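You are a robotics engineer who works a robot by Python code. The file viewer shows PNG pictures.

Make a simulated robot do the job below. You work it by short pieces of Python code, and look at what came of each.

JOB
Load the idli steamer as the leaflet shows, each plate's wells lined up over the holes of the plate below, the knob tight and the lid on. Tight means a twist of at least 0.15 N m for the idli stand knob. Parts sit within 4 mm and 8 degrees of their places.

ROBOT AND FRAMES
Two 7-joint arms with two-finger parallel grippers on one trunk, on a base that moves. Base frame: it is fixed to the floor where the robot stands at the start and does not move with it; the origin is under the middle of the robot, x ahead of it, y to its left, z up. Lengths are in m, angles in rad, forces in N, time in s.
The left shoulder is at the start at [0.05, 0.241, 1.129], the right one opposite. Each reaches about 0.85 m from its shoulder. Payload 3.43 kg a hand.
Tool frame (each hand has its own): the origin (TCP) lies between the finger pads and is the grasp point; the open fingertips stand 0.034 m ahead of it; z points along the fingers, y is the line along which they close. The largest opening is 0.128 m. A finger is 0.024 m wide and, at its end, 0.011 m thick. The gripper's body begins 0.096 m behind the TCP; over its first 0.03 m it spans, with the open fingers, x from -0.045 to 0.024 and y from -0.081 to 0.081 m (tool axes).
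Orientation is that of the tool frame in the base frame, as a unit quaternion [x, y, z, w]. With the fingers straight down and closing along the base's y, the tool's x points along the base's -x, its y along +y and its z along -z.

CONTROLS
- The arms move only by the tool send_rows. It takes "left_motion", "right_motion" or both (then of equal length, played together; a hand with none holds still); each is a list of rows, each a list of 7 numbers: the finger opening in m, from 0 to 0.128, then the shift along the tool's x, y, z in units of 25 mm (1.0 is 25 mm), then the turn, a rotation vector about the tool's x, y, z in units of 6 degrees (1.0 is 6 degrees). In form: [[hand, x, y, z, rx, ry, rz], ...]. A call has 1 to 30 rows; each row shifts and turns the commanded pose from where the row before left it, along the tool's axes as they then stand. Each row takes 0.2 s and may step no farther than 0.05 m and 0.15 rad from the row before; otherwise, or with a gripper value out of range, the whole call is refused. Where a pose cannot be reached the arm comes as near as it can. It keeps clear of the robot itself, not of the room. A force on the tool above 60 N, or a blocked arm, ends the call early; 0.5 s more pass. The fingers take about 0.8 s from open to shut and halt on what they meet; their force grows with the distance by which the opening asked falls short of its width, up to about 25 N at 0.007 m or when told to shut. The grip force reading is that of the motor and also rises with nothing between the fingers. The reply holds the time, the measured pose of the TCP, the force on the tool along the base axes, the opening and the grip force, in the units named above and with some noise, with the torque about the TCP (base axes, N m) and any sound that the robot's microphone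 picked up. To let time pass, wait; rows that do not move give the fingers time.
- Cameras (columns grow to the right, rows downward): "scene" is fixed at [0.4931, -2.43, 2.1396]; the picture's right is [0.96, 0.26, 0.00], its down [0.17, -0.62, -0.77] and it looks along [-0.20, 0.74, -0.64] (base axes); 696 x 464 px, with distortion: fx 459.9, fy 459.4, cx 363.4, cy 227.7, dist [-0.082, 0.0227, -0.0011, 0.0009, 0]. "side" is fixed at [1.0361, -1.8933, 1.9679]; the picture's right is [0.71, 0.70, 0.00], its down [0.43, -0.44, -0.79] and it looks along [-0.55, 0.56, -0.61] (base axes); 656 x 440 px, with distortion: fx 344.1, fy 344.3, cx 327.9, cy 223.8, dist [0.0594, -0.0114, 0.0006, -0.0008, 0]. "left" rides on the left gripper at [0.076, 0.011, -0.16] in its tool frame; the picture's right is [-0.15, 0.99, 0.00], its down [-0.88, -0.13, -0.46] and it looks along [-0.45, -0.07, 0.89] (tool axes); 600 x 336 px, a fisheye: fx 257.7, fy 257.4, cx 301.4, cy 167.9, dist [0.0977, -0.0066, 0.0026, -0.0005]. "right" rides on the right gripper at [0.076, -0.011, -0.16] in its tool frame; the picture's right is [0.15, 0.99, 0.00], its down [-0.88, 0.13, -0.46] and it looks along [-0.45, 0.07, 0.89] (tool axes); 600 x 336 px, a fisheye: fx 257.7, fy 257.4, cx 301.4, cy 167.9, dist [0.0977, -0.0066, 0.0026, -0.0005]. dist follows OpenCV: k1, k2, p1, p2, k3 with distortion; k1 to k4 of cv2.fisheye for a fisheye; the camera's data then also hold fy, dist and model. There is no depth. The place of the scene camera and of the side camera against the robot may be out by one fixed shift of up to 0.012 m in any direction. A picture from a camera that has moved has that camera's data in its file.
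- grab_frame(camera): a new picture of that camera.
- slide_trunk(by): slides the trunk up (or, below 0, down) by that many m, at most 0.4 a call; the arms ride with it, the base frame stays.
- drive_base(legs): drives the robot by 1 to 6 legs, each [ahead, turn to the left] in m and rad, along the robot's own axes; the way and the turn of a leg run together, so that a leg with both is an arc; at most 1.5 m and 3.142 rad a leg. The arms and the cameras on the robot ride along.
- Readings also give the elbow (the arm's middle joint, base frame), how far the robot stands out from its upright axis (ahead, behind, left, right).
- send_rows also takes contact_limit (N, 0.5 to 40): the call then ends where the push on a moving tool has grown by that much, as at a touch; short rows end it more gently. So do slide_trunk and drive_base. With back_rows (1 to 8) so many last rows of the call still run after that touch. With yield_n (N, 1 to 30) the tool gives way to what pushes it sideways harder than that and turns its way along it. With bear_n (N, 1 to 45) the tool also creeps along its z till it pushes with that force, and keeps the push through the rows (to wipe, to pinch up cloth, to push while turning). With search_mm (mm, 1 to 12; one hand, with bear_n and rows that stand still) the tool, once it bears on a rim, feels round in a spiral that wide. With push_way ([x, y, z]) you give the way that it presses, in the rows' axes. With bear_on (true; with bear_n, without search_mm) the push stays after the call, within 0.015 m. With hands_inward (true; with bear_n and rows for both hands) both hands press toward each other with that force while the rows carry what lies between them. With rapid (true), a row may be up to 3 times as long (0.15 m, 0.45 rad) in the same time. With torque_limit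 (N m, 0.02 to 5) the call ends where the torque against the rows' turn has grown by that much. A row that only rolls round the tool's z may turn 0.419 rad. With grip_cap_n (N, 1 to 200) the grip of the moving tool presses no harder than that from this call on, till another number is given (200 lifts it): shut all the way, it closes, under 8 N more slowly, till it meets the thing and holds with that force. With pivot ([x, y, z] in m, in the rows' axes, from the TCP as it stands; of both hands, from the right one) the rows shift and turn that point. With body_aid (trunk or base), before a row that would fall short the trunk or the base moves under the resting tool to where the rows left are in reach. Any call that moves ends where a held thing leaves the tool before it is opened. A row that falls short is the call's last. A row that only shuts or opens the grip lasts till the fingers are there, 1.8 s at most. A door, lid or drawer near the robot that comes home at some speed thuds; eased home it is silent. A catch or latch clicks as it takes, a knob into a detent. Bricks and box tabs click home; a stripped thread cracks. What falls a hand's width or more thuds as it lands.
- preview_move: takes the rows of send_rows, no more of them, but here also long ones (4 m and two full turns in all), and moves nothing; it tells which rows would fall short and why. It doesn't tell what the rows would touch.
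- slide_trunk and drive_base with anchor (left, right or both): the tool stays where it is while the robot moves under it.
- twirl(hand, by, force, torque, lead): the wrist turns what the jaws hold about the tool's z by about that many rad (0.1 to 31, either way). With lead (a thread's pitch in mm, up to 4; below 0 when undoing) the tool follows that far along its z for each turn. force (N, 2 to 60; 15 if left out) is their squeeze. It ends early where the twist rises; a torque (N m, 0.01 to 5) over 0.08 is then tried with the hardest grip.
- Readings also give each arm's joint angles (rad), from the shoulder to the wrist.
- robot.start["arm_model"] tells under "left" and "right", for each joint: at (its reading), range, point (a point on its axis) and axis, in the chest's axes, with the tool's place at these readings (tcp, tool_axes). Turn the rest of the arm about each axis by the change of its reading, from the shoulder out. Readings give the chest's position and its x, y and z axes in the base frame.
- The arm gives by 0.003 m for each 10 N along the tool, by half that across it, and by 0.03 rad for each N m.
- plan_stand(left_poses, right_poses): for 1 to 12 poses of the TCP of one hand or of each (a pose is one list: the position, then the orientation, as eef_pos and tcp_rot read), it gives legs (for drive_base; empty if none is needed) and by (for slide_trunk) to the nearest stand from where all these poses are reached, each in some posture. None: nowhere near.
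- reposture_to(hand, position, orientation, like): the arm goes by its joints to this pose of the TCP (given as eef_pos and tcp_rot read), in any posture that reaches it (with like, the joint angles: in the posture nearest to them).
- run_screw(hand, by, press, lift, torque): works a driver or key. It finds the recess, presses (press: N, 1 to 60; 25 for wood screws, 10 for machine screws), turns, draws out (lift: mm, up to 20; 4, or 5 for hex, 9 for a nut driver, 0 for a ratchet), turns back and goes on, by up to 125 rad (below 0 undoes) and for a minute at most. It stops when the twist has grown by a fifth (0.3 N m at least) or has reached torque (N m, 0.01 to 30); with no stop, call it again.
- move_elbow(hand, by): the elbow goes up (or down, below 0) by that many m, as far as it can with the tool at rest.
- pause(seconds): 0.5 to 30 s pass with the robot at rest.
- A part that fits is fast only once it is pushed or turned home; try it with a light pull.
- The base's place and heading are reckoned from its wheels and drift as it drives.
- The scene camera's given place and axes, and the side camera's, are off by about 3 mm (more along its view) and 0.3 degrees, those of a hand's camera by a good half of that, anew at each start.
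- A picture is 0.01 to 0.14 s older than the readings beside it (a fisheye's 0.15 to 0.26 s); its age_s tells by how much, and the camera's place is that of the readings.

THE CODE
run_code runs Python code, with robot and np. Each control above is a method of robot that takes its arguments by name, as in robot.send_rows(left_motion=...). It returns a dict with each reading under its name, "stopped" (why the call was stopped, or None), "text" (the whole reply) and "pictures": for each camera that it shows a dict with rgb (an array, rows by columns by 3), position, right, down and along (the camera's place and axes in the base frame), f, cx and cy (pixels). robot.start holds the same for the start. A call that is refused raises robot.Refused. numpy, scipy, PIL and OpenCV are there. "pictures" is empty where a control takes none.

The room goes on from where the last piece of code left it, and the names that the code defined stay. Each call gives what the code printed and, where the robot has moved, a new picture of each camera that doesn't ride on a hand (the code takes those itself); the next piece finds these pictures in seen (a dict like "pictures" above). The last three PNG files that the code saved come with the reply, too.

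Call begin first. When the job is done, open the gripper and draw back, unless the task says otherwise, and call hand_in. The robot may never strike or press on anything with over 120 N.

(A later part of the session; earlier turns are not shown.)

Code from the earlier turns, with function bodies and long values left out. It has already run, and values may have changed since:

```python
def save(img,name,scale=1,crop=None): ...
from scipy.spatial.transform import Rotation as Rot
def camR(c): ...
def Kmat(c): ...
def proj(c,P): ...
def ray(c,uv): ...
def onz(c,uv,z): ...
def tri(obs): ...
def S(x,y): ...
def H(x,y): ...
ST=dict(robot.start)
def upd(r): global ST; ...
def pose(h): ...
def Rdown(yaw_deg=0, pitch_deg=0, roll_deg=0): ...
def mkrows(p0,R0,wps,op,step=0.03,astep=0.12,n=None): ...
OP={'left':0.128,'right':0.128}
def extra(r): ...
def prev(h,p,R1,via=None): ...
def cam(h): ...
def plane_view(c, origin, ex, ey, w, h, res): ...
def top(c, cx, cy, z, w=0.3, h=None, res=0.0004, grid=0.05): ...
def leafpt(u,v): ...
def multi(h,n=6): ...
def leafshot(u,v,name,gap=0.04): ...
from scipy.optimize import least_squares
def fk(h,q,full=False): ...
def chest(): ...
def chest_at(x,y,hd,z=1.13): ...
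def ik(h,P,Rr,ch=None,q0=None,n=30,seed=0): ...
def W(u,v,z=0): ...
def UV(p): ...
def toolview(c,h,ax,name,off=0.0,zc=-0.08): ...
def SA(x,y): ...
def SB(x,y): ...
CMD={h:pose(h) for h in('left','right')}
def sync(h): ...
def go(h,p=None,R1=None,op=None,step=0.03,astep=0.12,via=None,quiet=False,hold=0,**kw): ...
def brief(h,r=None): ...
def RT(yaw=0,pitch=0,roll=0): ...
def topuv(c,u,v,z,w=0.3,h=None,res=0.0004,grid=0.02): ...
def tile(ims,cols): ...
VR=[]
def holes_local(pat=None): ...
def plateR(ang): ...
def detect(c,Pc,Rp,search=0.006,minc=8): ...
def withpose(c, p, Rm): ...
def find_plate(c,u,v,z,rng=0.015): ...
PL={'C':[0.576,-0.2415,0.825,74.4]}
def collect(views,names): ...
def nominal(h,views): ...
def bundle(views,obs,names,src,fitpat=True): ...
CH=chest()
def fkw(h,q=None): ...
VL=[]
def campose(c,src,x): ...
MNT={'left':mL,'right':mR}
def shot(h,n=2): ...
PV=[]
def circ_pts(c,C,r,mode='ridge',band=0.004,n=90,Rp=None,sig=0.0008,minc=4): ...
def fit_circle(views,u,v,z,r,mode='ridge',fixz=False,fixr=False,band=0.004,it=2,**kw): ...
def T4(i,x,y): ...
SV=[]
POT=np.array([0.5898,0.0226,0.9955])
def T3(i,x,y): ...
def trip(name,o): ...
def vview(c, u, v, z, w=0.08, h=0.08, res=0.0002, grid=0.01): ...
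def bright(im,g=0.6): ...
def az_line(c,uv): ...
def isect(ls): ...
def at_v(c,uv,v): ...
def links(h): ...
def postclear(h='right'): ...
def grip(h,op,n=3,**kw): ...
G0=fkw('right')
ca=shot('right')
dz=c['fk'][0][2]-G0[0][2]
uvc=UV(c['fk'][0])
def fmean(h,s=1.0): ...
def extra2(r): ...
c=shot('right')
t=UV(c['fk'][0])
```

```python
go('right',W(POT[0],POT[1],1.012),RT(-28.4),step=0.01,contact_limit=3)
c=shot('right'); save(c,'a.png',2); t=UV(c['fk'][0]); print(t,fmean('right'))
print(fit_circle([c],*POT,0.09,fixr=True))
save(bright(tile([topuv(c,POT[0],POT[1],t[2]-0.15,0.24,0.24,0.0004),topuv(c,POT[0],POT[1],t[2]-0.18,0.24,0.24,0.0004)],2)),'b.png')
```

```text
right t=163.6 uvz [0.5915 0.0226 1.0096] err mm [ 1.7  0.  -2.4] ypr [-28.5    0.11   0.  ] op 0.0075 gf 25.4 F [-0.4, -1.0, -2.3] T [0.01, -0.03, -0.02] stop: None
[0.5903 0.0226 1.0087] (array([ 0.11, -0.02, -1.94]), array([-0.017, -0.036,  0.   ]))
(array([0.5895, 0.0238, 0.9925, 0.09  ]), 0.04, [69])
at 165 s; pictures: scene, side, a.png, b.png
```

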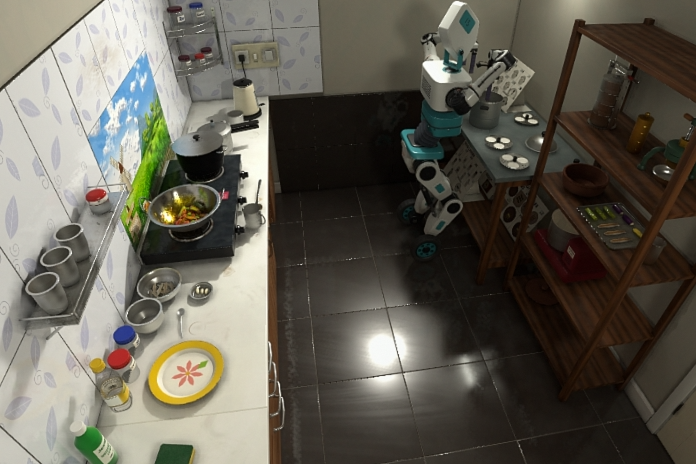

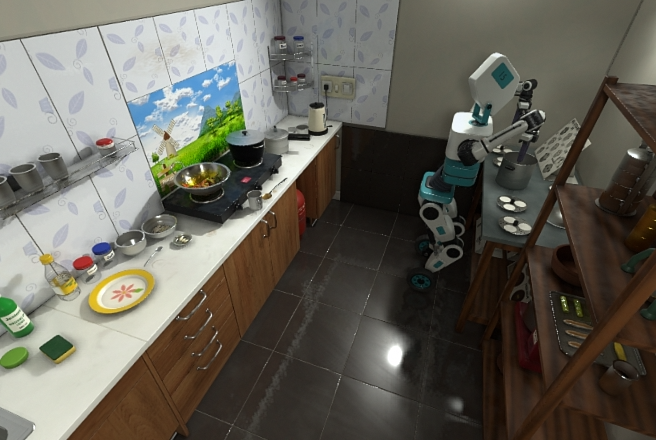

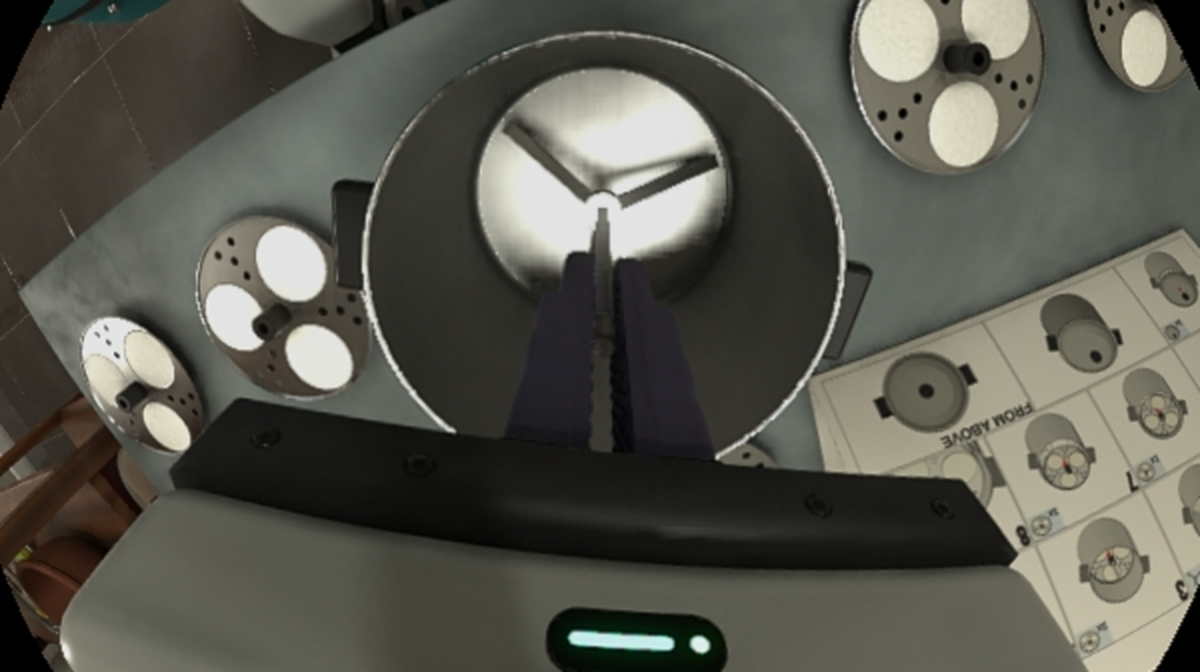

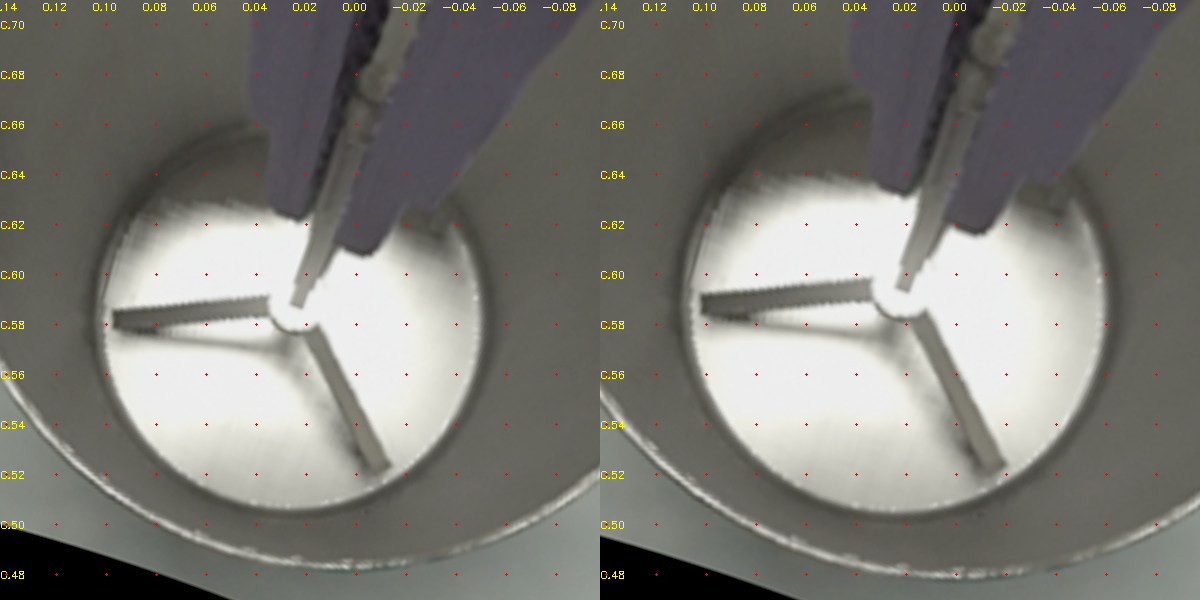

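```python
go('right',W(POT[0],POT[1]+0.0005,0.992),RT(-28.4),step=0.001,contact_limit=2.5)
print(fmean('right'),UV(fkw('right')[0]))
```

```text
> stopped in row 12 (right hand): the force on the tool changed by as much as was asked; the commanded pose now lies on the row's line, as far along as the tool got
right t=168.1 uvz [0.5905 0.0222 1.0021] err mm [0. 0. 0.] ypr [-28.5    0.11   0.  ] op 0.0075 gf 25.7 F [1.1, -0.2, -1.1] T [0.03, 0.0, 0.01] stop: stopped in row 12 (right hand): the force on the tool changed by as much as was asked; the commanded pose now lies on the row's line, as far along as the tool got
(array([ 0.02,  0.05, -1.54]), array([ 0.006, -0.036,  0.01 ])) [0.5904 0.0213 0.9996]
at 169 s; pictures: scene, side
```

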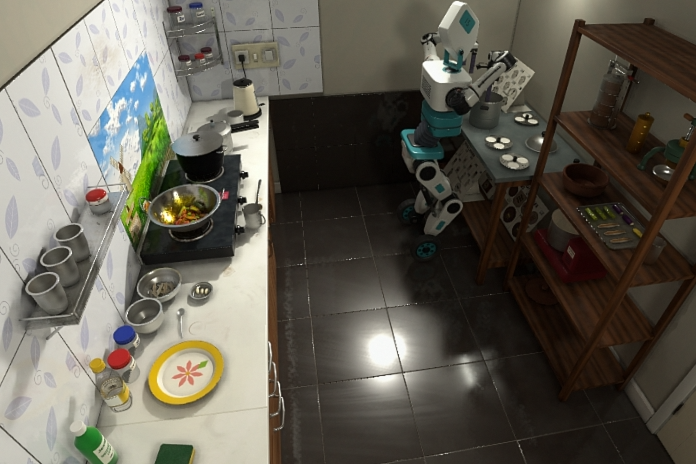

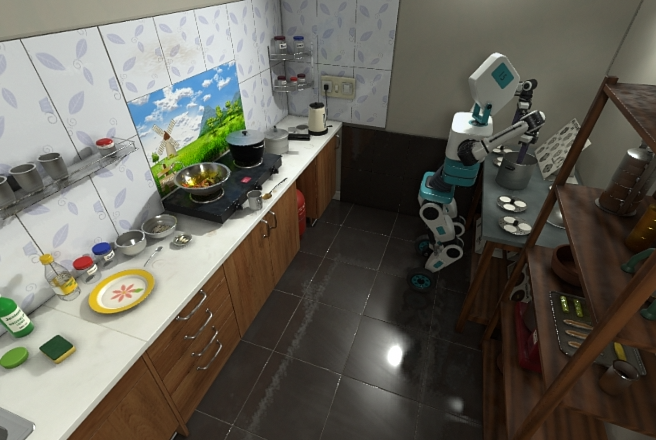

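```python
def go(h,p=None,R1=None,op=None,step=0.03,astep=0.12,via=None,quiet=False,hold=0,**kw):
    p0,R0=CMD[h]
    pm,Rm=pose(h)
    if np.linalg.norm(pm-p0)>0.008 or (Rm.inv()*R0).magnitude()>0.03:
        print('  resync',h,pm-p0,np.degrees((Rm.inv()*R0).magnitude())); p0,R0=pm,Rm
    if op is not None: OP[h]=op
    if p is None: p=p0
    p=np.array(p,float)
    wps=(via or [])+[(p,R1)]
    Rl=R0
    for w in wps:
        if w[1] is not None: Rl=w[1]
    rows=mkrows(p0,R0,wps,OP[h],step,astep)+[[OP[h],0,0,0,0,0,0]]*hold
    CMD[h]=(p,Rl)
    while rows:
        r=upd(robot.send_rows(**{h+'_motion':rows[:30]},**kw)); rows=rows[30:]
        extra2(r)
        if r['stopped'] or 'out of reach' in r['text']:
            if r['stopped'] and "row's line" in r['stopped'] and not via and (Rl.inv()*R0).magnitude()<0.01:
                d=(p-p0)/np.linalg.norm(p-p0); m=(pose(h)[0]+fkw(h)[0])/2; CMD[h]=(p0+d*((m-p0)@d),Rl)
            else: sync(h)
            break
    if not quiet: brief(h)
    return r
def rel(h,du=0,dv=0,dz=0,**kw): return go(h,CMD[h][0]+W(du,dv,dz),**kw)
CMD['right']=(W(POT[0],POT[1]+0.0003,1.0015),RT(-28.4))
rel('right',0,0.0004,-0.0008); print(fmean('right'))
grip('right',0.04,4)
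go('right',W(POT[0],POT[1],1.075),step=0.015)
RV=[shot('right')]
for yaw in(20,70,120):
    go('right',W(POT[0],POT[1],1.075),RT(yaw)); RV.append(shot('right'))
for c in RV: print(fit_circle([c],*POT,0.09,fixr=True))
save(bright(tile([topuv(c,POT[0],POT[1],1.02,0.04,0.04,0.0001,0.005) for c in RV]+[topuv(c,POT[0],POT[1],0.82,0.2,0.2,0.0005,0.02) for c in RV],4)),'b.png')
```

```text
right t=169.5 uvz [0.591  0.0234 1.0017] err mm [1.2 0.1 1. ] ypr [-28.5    0.23   0.01] op 0.0075 gf 25.2 F [-0.8, -0.8, -1.0] T [0.02, -0.08, 0.02] stop: None
(array([-0.2 ,  0.26, -0.22]), array([-0.017, -0.036, -0.01 ]))
right t=171.9 uvz [0.5898 0.0227 1.001 ] err mm [-0.  -0.6  0.3] ypr [-28.5    0.23   0.12] op 0.0402 gf 0.0 F [-0.1, 0.7, -0.1] T [-0.01, -0.01, -0.01] stop: None
right t=173.3 uvz [0.5914 0.022  1.0759] err mm [ 1.6 -0.6  0.9] ypr [-28.5    0.23   0.12] op 0.0402 gf 0.0 F [-0.5, -0.2, -0.2] T [0.0, 0.02, -0.01] stop: None
right t=175.8 uvz [0.5913 0.0209 1.0765] err mm [ 1.5 -1.7  1.5] ypr [20.07  0.19  0.17] op 0.0402 gf 0.0 F [0.0, -0.4, 0.5] T [0.0, 0.03, -0.01] stop: None
right t=178.3 uvz [0.5916 0.0225 1.0767] err mm [ 1.8 -0.1  1.7] ypr [70.18  0.09  0.24] op 0.0402 gf 0.1 F [0.9, 0.2, 0.0] T [-0.01, -0.02, -0.02] stop: None
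right t=180.8 uvz [0.592  0.0224 1.0763] err mm [ 2.2 -0.2  1.3] ypr [120.23   0.11   0.03] op 0.0402 gf 0.0 F [1.6, -0.4, -0.1] T [0.03, 0.05, -0.02] stop: None
(array([0.5899, 0.0231, 0.9929, 0.09  ]), 0.04, [76])
(array([0.5897, 0.0228, 0.9917, 0.09  ]), 0.14, [74])
(array([0.59  , 0.0228, 0.993 , 0.09  ]), 0.03, [76])
(array([0.5904, 0.0226, 0.992 , 0.09  ]), 0.17, [75])
at 181 s; pictures: scene, side, b.png
```

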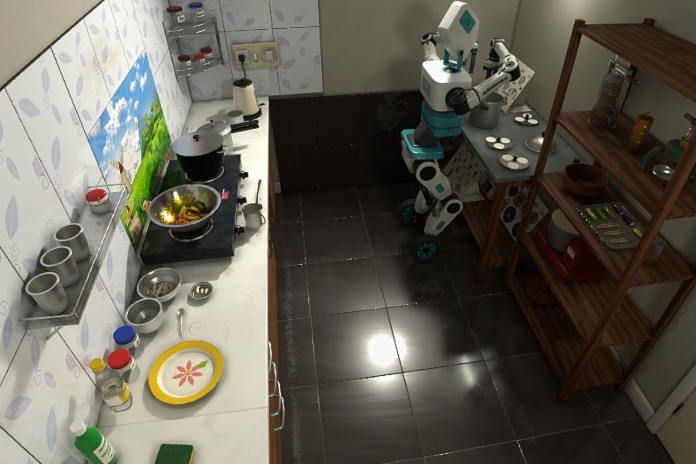

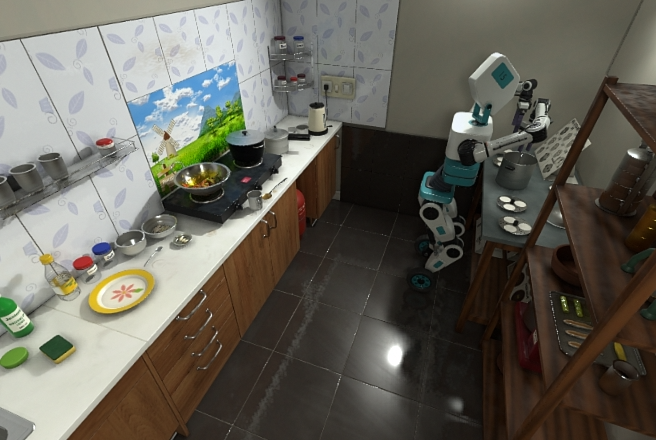

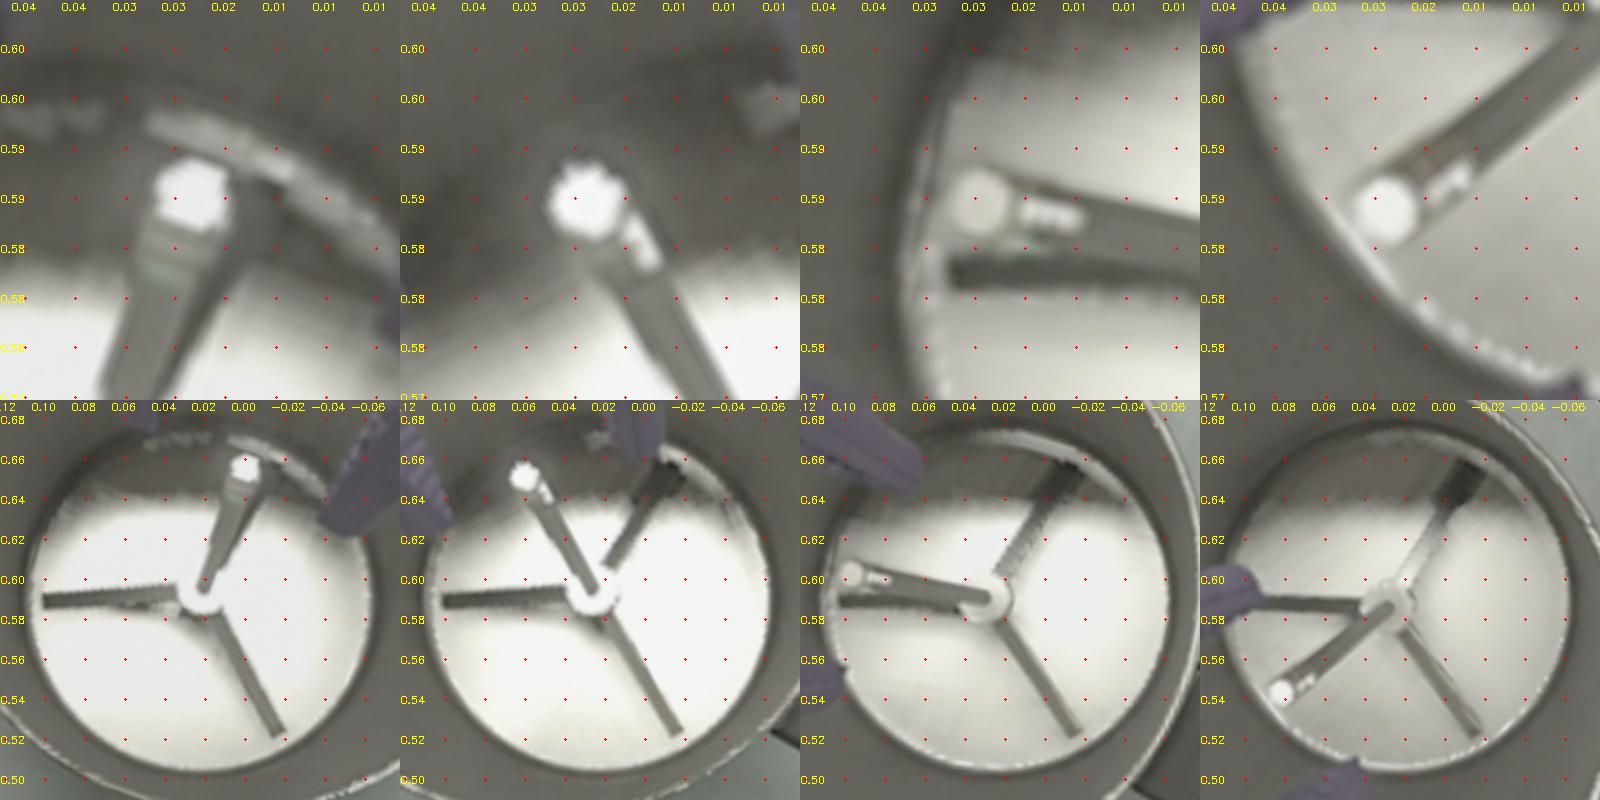

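```python
def tpx(c,u,v,z,n,res,x,y): return proj(c,W(u-(y-(n-1)/2)*res,v-(x-(n-1)/2)*res,z))[0]
ROD=trip('rod',[(c,tpx(c,POT[0],POT[1],1.02,400,0.0001,x,y)) for c,(x,y) in zip(RV,[(193,194),(188,200),(183,202),(186,209)])])
print('pot',fit_circle(RV,*POT,0.09))
VRc=[campose(c,'fk',MNT['right']) for c in VR]; VLc=[campose(c,'fk',MNT['left']) for c in VL]
print('bore C',fit_circle(VRc,PL['C'][0],PL['C'][1],0.856,0.005,'up',band=0.002,n=24,sig=0.0006))
print('bore B',fit_circle(VLc,PL['B'][0],PL['B'][1],0.858,0.005,'up',band=0.002,n=24,sig=0.0006))
print('rim C',fit_circle(VRc,PL['C'][0],PL['C'][1],0.834,0.08,'abs',band=0.003))
D=PL['D']; A=PL['A']
save(bright(tile([vview(c,D[0],D[1],0.84,0.2,0.1,0.0003) for c in (VRc[3],VRc[1],RV[0],SV[2])],2)),'a.png')
go('right',W(0.58,-0.20,1.06),RT(0))
go('right',W(0.60,-0.33,0.90),RT(-90,55),via=[(W(0.60,-0.30,1.0),RT(-90,40))]) if False else None
```

```text
rod [0.5894 0.0234 1.0221] [array([-0.2, -0.3]), array([-0.1,  0.3]), array([ 0. , -0.1]), array([-0.1,  0. ])]
pot (array([0.5901, 0.023 , 0.9918, 0.0903]), 0.19, [76, 74, 76, 75])
bore C (array([ 0.5768, -0.2421,  0.8583,  0.0049]), 0.19, [24, 24, 24, 24, 24, 24, 24, 24])
bore B (array([0.5671, 0.282 , 0.8607, 0.0049]), 0.2, [24, 24, 22, 24, 24, 24, 24, 24])
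rim C (array([ 0.5751, -0.2415,  0.8344,  0.0789]), 0.43, [74, 79, 71, 68, 73, 54, 65, 72])
right t=185.3 uvz [ 0.5814 -0.2011  1.062 ] err mm [ 1.4 -1.1  2. ] ypr [-0.11 -0.02 -0.11] op 0.0402 gf 0.0 F [-0.5, 0.1, -0.9] T [0.02, 0.02, 0.01] stop: None
at 185 s; pictures: scene, side, a.png
```

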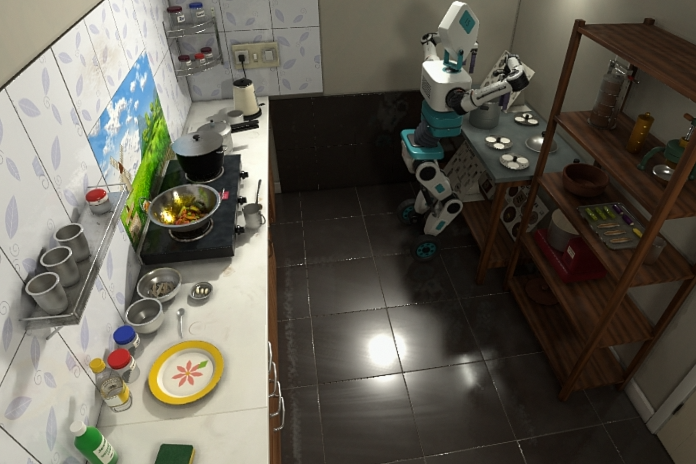

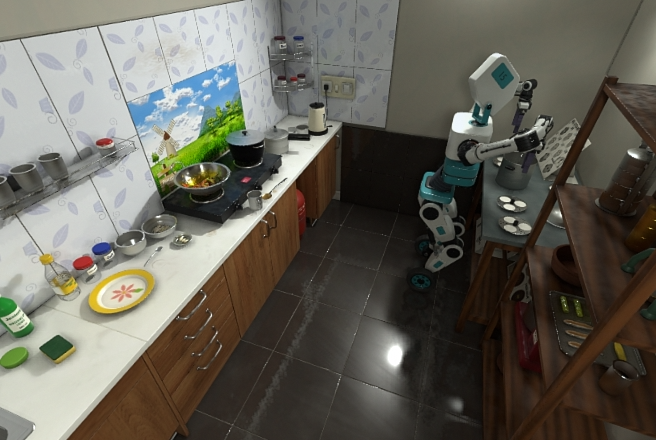

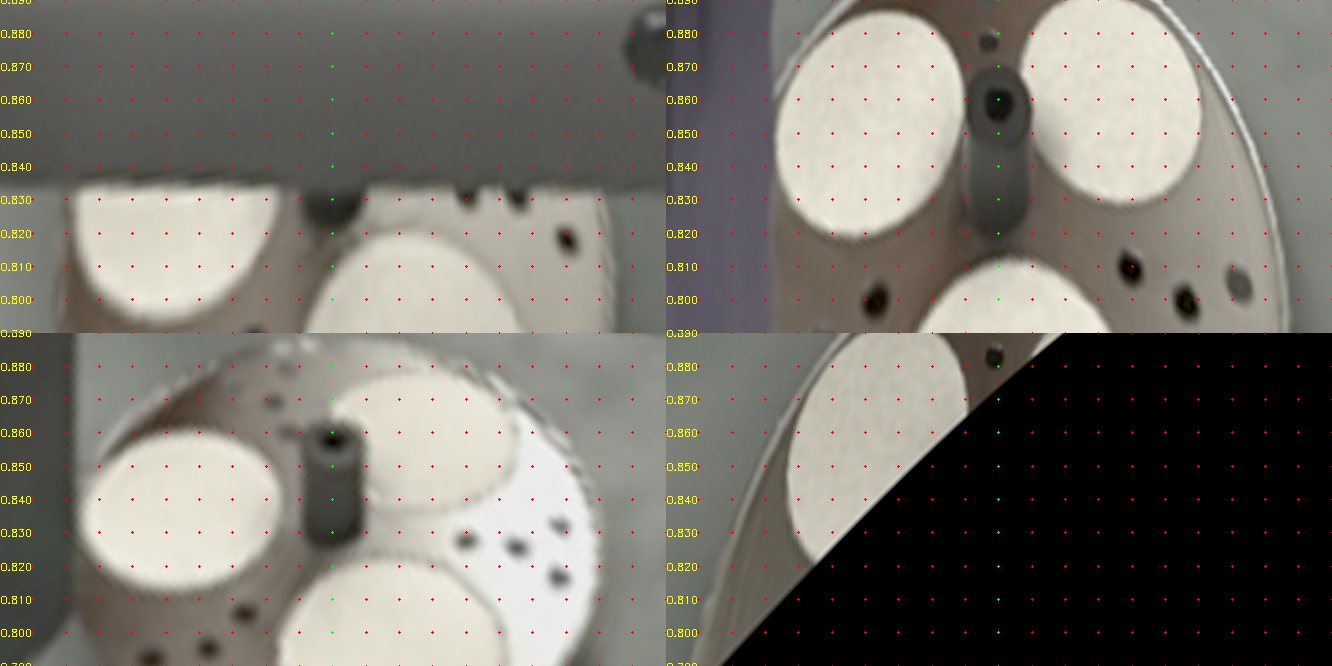

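```python
POT=np.array([0.5901,0.0230,0.992])
def pnp_plate(c,P0,R0,flat=False,it=2,search=0.006,show=None):
    P,Rp=np.array(P0,float),R0; hl=holes_local()
    for k in range(it):
        d=detect(c,P,Rp,search if k==0 else 0.003); ids=list(d)
        if len(ids)<4: print('few holes',len(ids)); return P,Rp,None
        uv=np.array([d[i] for i in ids])
        def res(x): return np.r_[(proj(c,P+x[:3]+(Rot.from_rotvec(x[3:])*Rp).apply(hl[ids]))-uv).ravel(),x[3:5]*(1e4 if flat else 1.0)]
        s=least_squares(res,np.zeros(6),x_scale=[.001]*3+[.01]*3,loss='soft_l1',f_scale=0.3)
        P=P+s.x[:3]; Rp=Rot.from_rotvec(s.x[3:])*Rp
    return P,Rp,(len(ids),round(float(np.sqrt(np.mean(s.fun[:-2]**2))),2))
def pdesc(P,Rp,info=None):
    x=UV(Rp.apply([1,0,0])); n=UV(Rp.apply([0,0,1]))
    print('  plate uvz',UV(P),'holes at %.1f'%(np.degrees(np.arctan2(x[1],x[0]))%120),'tilt deg',np.round(np.degrees(n[:2]),2),info)
def tcp_for(tip,Rr,xg=0.0): return np.asarray(tip)-Rr.apply([xg,0,0.034])
def servo(h,p,Rr=None,tol=0.0004,n=2):
    # bring the FK position to p
    for i in range(n):
        e=np.asarray(p)-fkw(h)[0]
        if np.linalg.norm(e)<tol: break
        go(h,CMD[h][0]+e,Rr,quiet=True,hold=2)
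    print('  fk err mm',np.round(UV(np.asarray(p)-fkw(h)[0])*1000,2))
C=PL['C']; Rg=RT(12.2,-13)
pg=tcp_for(W(C[0],C[1],0.8583-0.011),Rg,0.002)
go('right',pg+W(0,0,0.04),Rg,op=0.045)
c=shot('right'); Pp,Rp,info=pnp_plate(c,W(*C[:3]),plateR(C[3]),flat=True); pdesc(Pp,Rp,info); print(UV(c['fk'][0]-c['cmd'][0]),ST['right_joint angles'])
save(c,'a.png',2)
```

```text
right t=186.8 uvz [ 0.5865 -0.2409  0.919 ] err mm [ 0.4 -0.8 -1. ] ypr [ 12.23 -12.96  -0.04] op 0.0452 gf 0.1 F [0.1, -0.2, -0.1] T [0.02, 0.03, 0.01] stop: None
  plate uvz [ 0.5759 -0.242   0.8304] holes at 72.7 tilt deg [-0.  0.] (4, 0.02)
[-0.0002 -0.0005 -0.0027] [1.979, 0.618, -1.993, 1.957, 2.016, -1.415, 0.976]
at 187 s; pictures: scene, side, a.png
```

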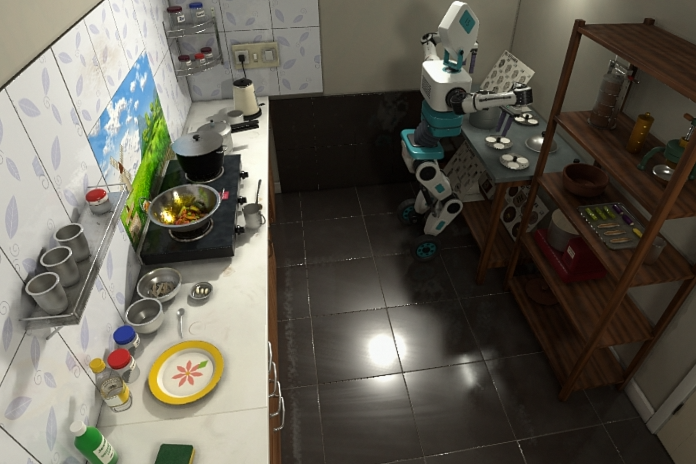

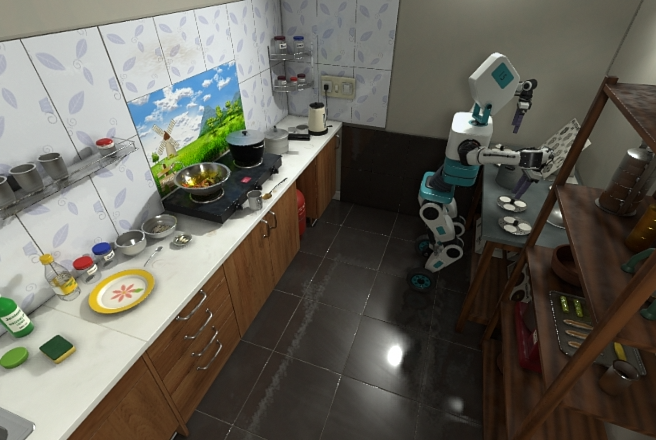

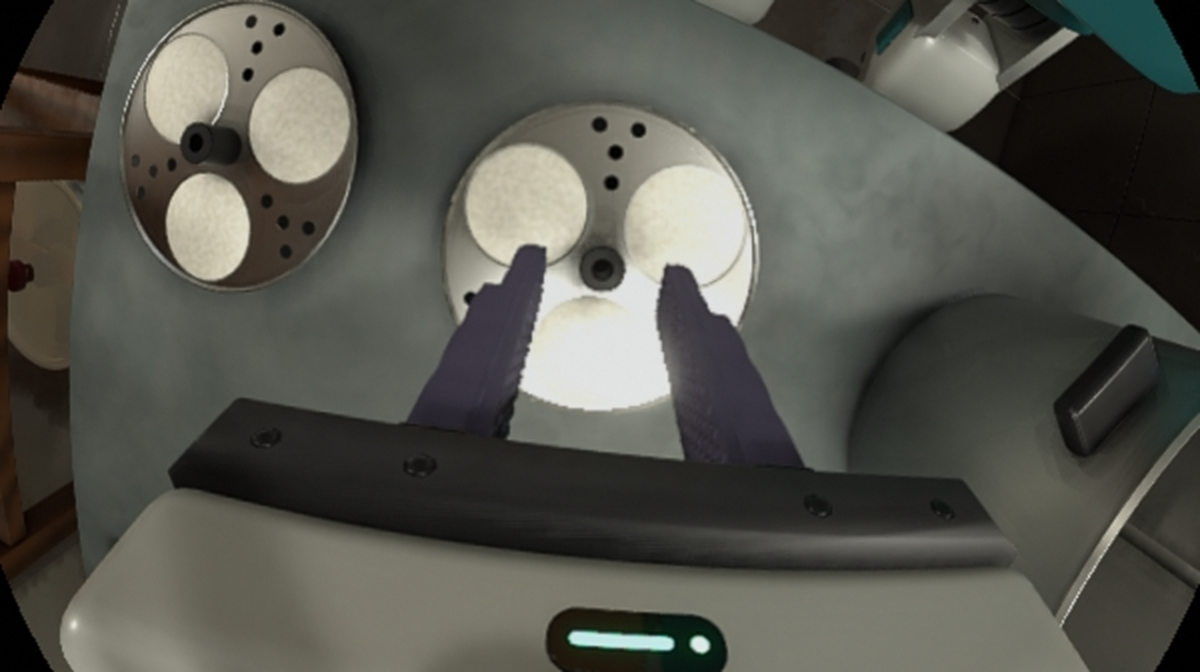

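```python
print(CH[0],ST['chest position'],ST['trunk travel left (down, up)'],ST['chest axes'])
for nm,vs in(('VR',VR),('PV',PV[2:]),('SV',SV),('RV',RV),('now',[c]),('VL',VL),('PVL',PV[:2])):
    for k in vs:
        f=k['fk'] if 'fk' in k else fkw(k['h'],k['q'])
        print(nm,'fk-cmd',np.round(UV(f[0]-k['cmd'][0])*1000,1),'tcp-cmd',np.round(UV(k['tcp'][0]-k['cmd'][0])*1000,1),'rot',np.round(np.degrees(UV((f[1]*k['cmd'][1].inv()).as_rotvec())),2),np.round(np.degrees(UV((k['tcp'][1]*k['cmd'][1].inv()).as_rotvec())),2))
```

```text
[0.2459 0.0145 1.1282] [0.2459, 0.0146, 1.1301] [-0.302, 0.099] [[0.9108, 0.4129, 0.0], [-0.4129, 0.9108, 0.0], [0.0, 0.0, 1.0]]
VR fk-cmd [-0.1  0.   0.1] tcp-cmd [-1.1 -0.4  0.6] rot [ 0.1   0.04 -0.04] [ 0.11 -0.02 -0.  ]
VR fk-cmd [-0.1  0.1  0.2] tcp-cmd [ 0.8  1.2 -0.3] rot [ 0.14 -0.07 -0.04] [ 0.11 -0.02 -0.  ]
VR fk-cmd [0.8 0.2 0.3] tcp-cmd [0.9 1.  0.4] rot [ 0.08 -0.23  0.18] [ 0.11 -0.23  0.22]
VR fk-cmd [ 0.6 -0.5 -0.3] tcp-cmd [-1.2 -0.1 -1.2] rot [ 0.04 -0.02 -0.24] [ 0.   0.  -0.1]
VR fk-cmd [ 0.  -0.9  0.7] tcp-cmd [0.  0.3 0.2] rot [ 0.22  0.28 -0.01] [0.05 0.36 0.04]
VR fk-cmd [-0.6 -0.2  0.3] tcp-cmd [0.6 0.1 0.6] rot [0.06 0.3  0.12] [0.13 0.22 0.05]
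VR fk-cmd [-1.  -0.5  1. ] tcp-cmd [-0.8 -0.2 -0.4] rot [ 0.1   0.16 -0.07] [ 0.05  0.15 -0.04]
VR fk-cmd [-0.9 -0.1  0. ] tcp-cmd [-0.7 -0.   0.3] rot [-0.   -0.11 -0.07] [-0.07 -0.08 -0.16]
PV fk-cmd [-1.2 -0.9  1. ] tcp-cmd [-1.6 -0.7  1.2] rot [ 0.08 -0.31  0.23] [ 0.09 -0.14  0.22]
PV fk-cmd [-0.5 -0.9 -0.7] tcp-cmd [ 0.5 -1.7  0.6] rot [ 0.23 -0.08  0.05] [ 0.04 -0.11  0.02]
SV fk-cmd [-0.7 -0.2 -1.9] tcp-cmd [ 0.4  0.5 -1.3] rot [ 0.1   0.01 -0.02] [ 0.08  0.02 -0.05]
SV fk-cmd [ 0.6  0.1 -0.2] tcp-cmd [ 0.8 -0.5  1.9] rot [ 0.01 -0.13  0.18] [ 0.06 -0.23  0.15]
SV fk-cmd [-0.4 -0.1 -3.6] tcp-cmd [0.7 1.3 0.4] rot [-0.09  0.02  0.24] [-0.06 -0.01  0.13]
SV fk-cmd [-0.6  1.7  1.2] tcp-cmd [-0.8  1.4  0.8] rot [-0.08 -0.24  0.16] [-0.01 -0.26  0.07]
RV fk-cmd [ 2.  -0.6 -1.1] tcp-cmd [ 1.3 -0.3  1.8] rot [ 0.   -0.22 -0.15] [ 0.   -0.26 -0.1 ]
RV fk-cmd [ 1.1 -1.4 -2.3] tcp-cmd [ 1.6 -1.8  1.6] rot [ 0.15 -0.04 -0.05] [ 0.11 -0.    0.07]
RV fk-cmd [ 0.7 -0.8 -0.5] tcp-cmd [ 1.9 -0.2  1.7] rot [ 0.25  0.18 -0.05] [0.21 0.09 0.02]
RV fk-cmd [ 0.8 -0.7 -1.9] tcp-cmd [ 2.  -0.   1.3] rot [ 0.01 -0.02 -0.  ] [0.   0.   0.02]
now fk-cmd [-0.2 -0.5 -2.7] tcp-cmd [ 0.5 -0.5 -0.8] rot [ 0.01  0.06 -0.12] [ 0.08  0.06 -0.09]
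VL fk-cmd [ 0.5  1.2 -4.9] tcp-cmd [ 0.5  2.8 -2.6] rot [-0.1  -0.15  0.19] [-0.05 -0.22  0.11]
VL fk-cmd [-1.2  0.7 -3.4] tcp-cmd [ 0.6  1.6 -0.4] rot [-0.13  0.01  0.2 ] [-0.14 -0.09  0.22]
VL fk-cmd [-0.8  0.3 -3.6] tcp-cmd [-0.5  0.8 -0.5] rot [ 0.13 -0.24  0.08] [ 0.19 -0.31  0.03]
VL fk-cmd [-1.8  0.1 -3.2] tcp-cmd [-0.2 -0.3  0.1] rot [-0.1  -0.18  0.23] [-0.1  -0.31  0.19]
VL fk-cmd [-0.4  0.7 -2.3] tcp-cmd [-0.5  1.  -2. ] rot [0.17 0.13 0.25] [0.13 0.19 0.36]
VL fk-cmd [-0.8  0.  -0.6] tcp-cmd [-0.1  0.3 -0.5] rot [-0.31  0.18  0.08] [-0.38  0.17  0.15]
VL fk-cmd [-0.1  0.8 -2.1] tcp-cmd [-0.9  1.3 -1.1] rot [-0.06 -0.1   0.23] [0.02 0.05 0.16]
VL fk-cmd [-0.1  0.3 -2.7] tcp-cmd [-0.7  0.4 -1.6] rot [ 0.04 -0.27  0.11] [-0.01 -0.23  0.07]
PVL fk-cmd [-0.1  0.  -4. ] tcp-cmd [ 0.1 -0.6 -3.3] rot [ 0.2  -0.27  0.24] [ 0.06 -0.25  0.36]
PVL fk-cmd [ 0.   0.4 -3.9] tcp-cmd [-0.7 -0.9 -2.7] rot [-0.18 -0.14  0.33] [-0.25 -0.07  0.27]
at 187 s; pictures: none, as the robot has not moved
```

```python
def fkw(h,q=None):
    pp,Rm=fk(h,q if q is not None else ST[h+'_joint angles']); c0=CH[0].copy(); c0[2]=1.2287-ST['trunk travel left (down, up)'][1]
    return CH[1]@pp+c0,Rot.from_matrix(CH[1]@Rm)
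def shot(h,n=2):
    upd(robot.pause(seconds=0.5)); c=multi(h,n); c['tcp']=pose(h); c['cmd']=CMD[h]; c['q']=ST[h+'_joint angles']; c['h']=h; c['op']=ST[h+'_opening']; c['fk']=fkw(h)
    if np.linalg.norm(c['fk'][0]-c['tcp'][0])>0.005: print('!!! fk differs',ST['trunk travel left (down, up)'],c['fk'][0]-c['tcp'][0])
    return campose(c,'fk',MNT[h])
ROD[2]=1.0235; POT[2]=0.9935
go('right',pg,op=0.034,step=0.008,contact_limit=4,hold=2); print(UV(fkw('right')[0]-pg))
c0=shot('right'); pdesc(*pnp_plate(c0,W(*C[:3]),plateR(C[3]),flat=True))
grip('right',0.0,5); print(fmean('right'))
c1=shot('right'); Pp,Rp,info=pnp_plate(c1,W(*C[:3]),plateR(C[3])); pdesc(Pp,Rp,info)
rel('right',0,0,0.02,step=0.005); print(fmean('right'))
c2=shot('right'); Pp,Rp,info=pnp_plate(c2,Pp+W(0,0,0.02),Rp); pdesc(Pp,Rp,info)
save(tile([c0['rgb'],c1['rgb'],c2['rgb']],2),'a.png',1.3)
```

```text
right t=189.4 uvz [ 0.5877 -0.2417  0.8818] err mm [ 1.6 -1.6  1.8] ypr [ 12.13 -13.04   0.09] op 0.0343 gf 0.0 F [0.4, -0.6, -0.1] T [0.0, 0.0, 0.01] stop: None
[ 0.0014 -0.0015  0.0008]
  plate uvz [ 0.5761 -0.2416  0.8335] holes at 72.9 tilt deg [-0.  0.] (5, 0.07)
right t=191.9 uvz [ 0.5876 -0.2417  0.8819] err mm [ 1.5 -1.5  1.9] ypr [ 12.13 -13.04   0.09] op 0.0195 gf 25.3 F [0.3, -0.8, -0.2] T [-0.01, 0.02, -0.01] stop: None
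(array([0.33, 0.05, 0.1 ]), array([-0.017, -0.014, -0.04 ]))
  plate uvz [ 0.576  -0.2438  0.8329] holes at 73.1 tilt deg [-0.69  0.18] (8, 0.08)
right t=194.6 uvz [ 0.5868 -0.2409  0.901 ] err mm [ 0.7 -0.8  1. ] ypr [ 12.13 -13.04   0.09] op 0.0 gf 18.1 F [0.2, 0.2, 0.4] T [0.0, 0.02, -0.04] stop: None
(array([-0.4 ,  0.05, -0.03]), array([-0.005,  0.013, -0.03 ]))
  plate uvz [ 0.5753 -0.2434  0.8329] holes at 79.2 tilt deg [-0.89  0.09] (12, 0.09)
at 196 s; pictures: scene, side, a.png
```

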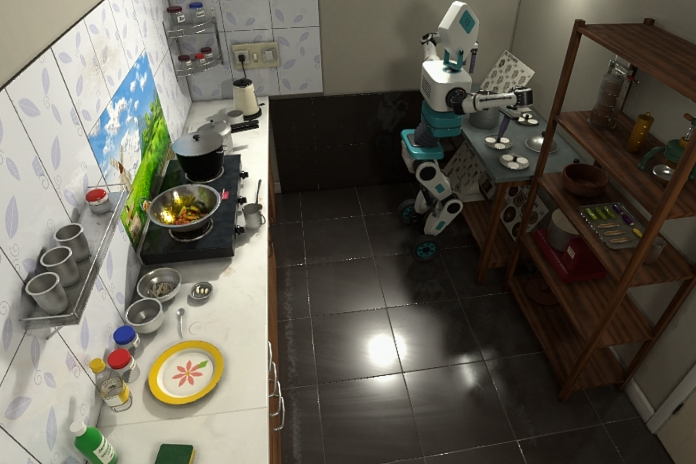

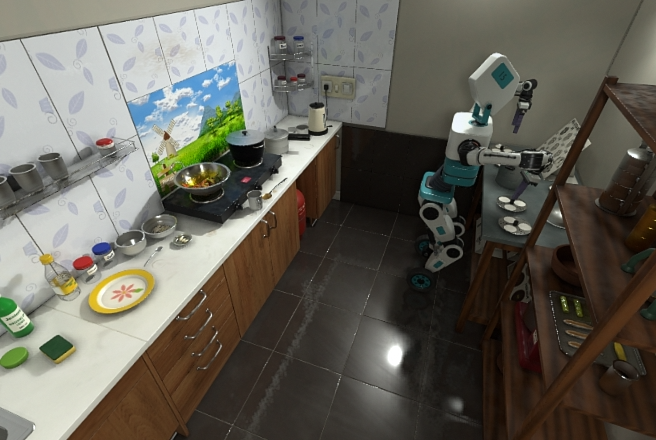

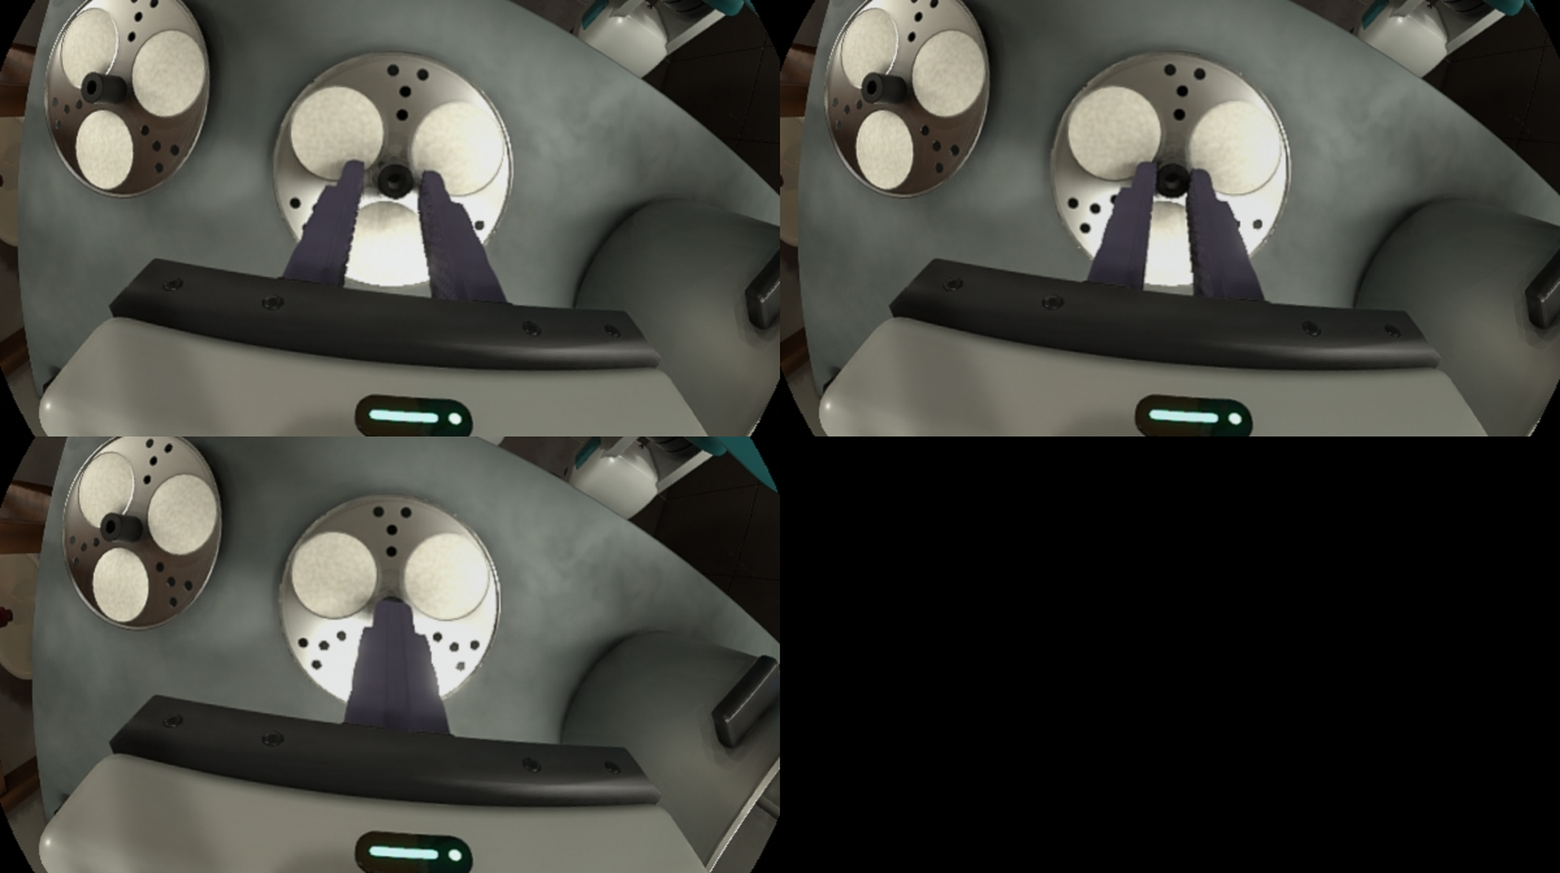

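```python
grip('right',0.04,4)
rel('right',0,0,0.02)
c=shot('right'); Pp,Rp,info=pnp_plate(c,W(0.5753,-0.2434,0.8335),plateR(79.2),flat=True); pdesc(Pp,Rp,info)
print(fit_circle([c],0.5753,-0.2434,0.8583,0.0049,'up',band=0.002,n=24,sig=0.0006,fixz=True))
PL['C']=[0.5758,-0.2433,0.8335,79.2]; C=PL['C']
Rg=RT(18.6,-13); pg=tcp_for(W(C[0],C[1],0.8583-0.018),Rg,0.002)
go('right',pg+W(0,0,0.03),Rg,op=0.034)
go('right',pg,step=0.005,contact_limit=4,hold=2); servo('right',pg)
grip('right',0.0,5); print(fmean('right'))
for i in range(5):
    rel('right',0,0,0.001,quiet=True,hold=1); F=fmean('right',0.5); c1=shot('right',1); Pp,Rp,info=pnp_plate(c1,Pp,Rp); print(UV(c1['fk'][0]),F,ST['right_opening'],ST['right_finger_force']); pdesc(Pp,Rp,info)
save(c1,'a.png',2)
```

```text
right t=197.7 uvz [ 0.5865 -0.2407  0.9007] err mm [ 0.4 -0.6  0.7] ypr [ 12.13 -13.04   0.09] op 0.0399 gf 0.0 F [0.1, -0.2, -0.3] T [0.01, 0.0, 0.02] stop: None
right t=198.4 uvz [ 0.5864 -0.2421  0.9228] err mm [ 0.3 -1.9  2.8] ypr [ 12.13 -13.04   0.09] op 0.0399 gf 0.0 F [0.6, 0.4, -0.2] T [0.0, 0.01, -0.02] stop: None
  plate uvz [ 0.5751 -0.2433  0.8332] holes at 79.3 tilt deg [0. 0.] (4, 0.02)
(array([ 0.5753, -0.2432,  0.8583,  0.0049]), 0.03, [24])
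right t=199.7 uvz [ 0.5864 -0.2398  0.9047] err mm [1.5 0.5 1.7] ypr [ 18.62 -13.09  -0.  ] op 0.0339 gf 0.1 F [0.5, -0.5, 0.2] T [0.0, -0.02, 0.0] stop: None
right t=201.5 uvz [ 0.5854 -0.2408  0.8741] err mm [ 0.5 -0.6  1.1] ypr [ 18.62 -13.09  -0.  ] op 0.0339 gf 0.1 F [1.0, 0.4, 0.3] T [0.0, 0.0, 0.0] stop: None
  fk err mm [ 0.01  0.39 -0.  ]
right t=204.5 uvz [ 0.5851 -0.2405  0.8737] err mm [ 0.6 -1.4  0.1] ypr [ 18.62 -13.09  -0.  ] op 0.0198 gf 24.6 F [0.0, 0.1, 0.0] T [0.02, 0.0, -0.01] stop: None
(array([ 0.31,  0.33, -0.1 ]), array([0.045, 0.002, 0.03 ]))
[ 0.5856 -0.2401  0.8741] (array([0.31, 0.02, 0.02]), array([ 0.006, -0.036,  0.01 ])) 0.0198 24.8
  plate uvz [ 0.5757 -0.2433  0.8331] holes at 79.2 tilt deg [-0.35  0.1 ] (8, 0.08)
[ 0.5855 -0.2402  0.8747] (array([0.03, 0.09, 0.  ]), array([ 0.041, -0.008,  0.01 ])) 0.0198 24.6
  plate uvz [ 0.5755 -0.2435  0.8337] holes at 79.3 tilt deg [-0.38  0.15] (8, 0.08)
[ 0.5857 -0.2407  0.8761] (array([ 0.27,  0.02, -1.87]), array([0., 0., 0.])) 0.02 24.9
  plate uvz [ 0.5757 -0.2441  0.8351] holes at 79.2 tilt deg [-0.29  0.21] (8, 0.08)
[ 0.5856 -0.2399  0.8764] (array([-0.  , -0.34, -1.98]), array([ 0.  ,  0.  , -0.01])) 0.02 25.5
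  plate uvz [ 0.5756 -0.2432  0.8354] holes at 79.3 tilt deg [-0.25  0.19] (8, 0.08)
[ 0.5853 -0.24    0.8774] (array([-0.06,  0.03, -1.89]), array([-0.017, -0.014, -0.02 ])) 0.02 25.2
  plate uvz [ 0.5753 -0.2433  0.8363] holes at 79.2 tilt deg [-0.13  0.14] (8, 0.08)
at 213 s; pictures: scene, side, a.png
```

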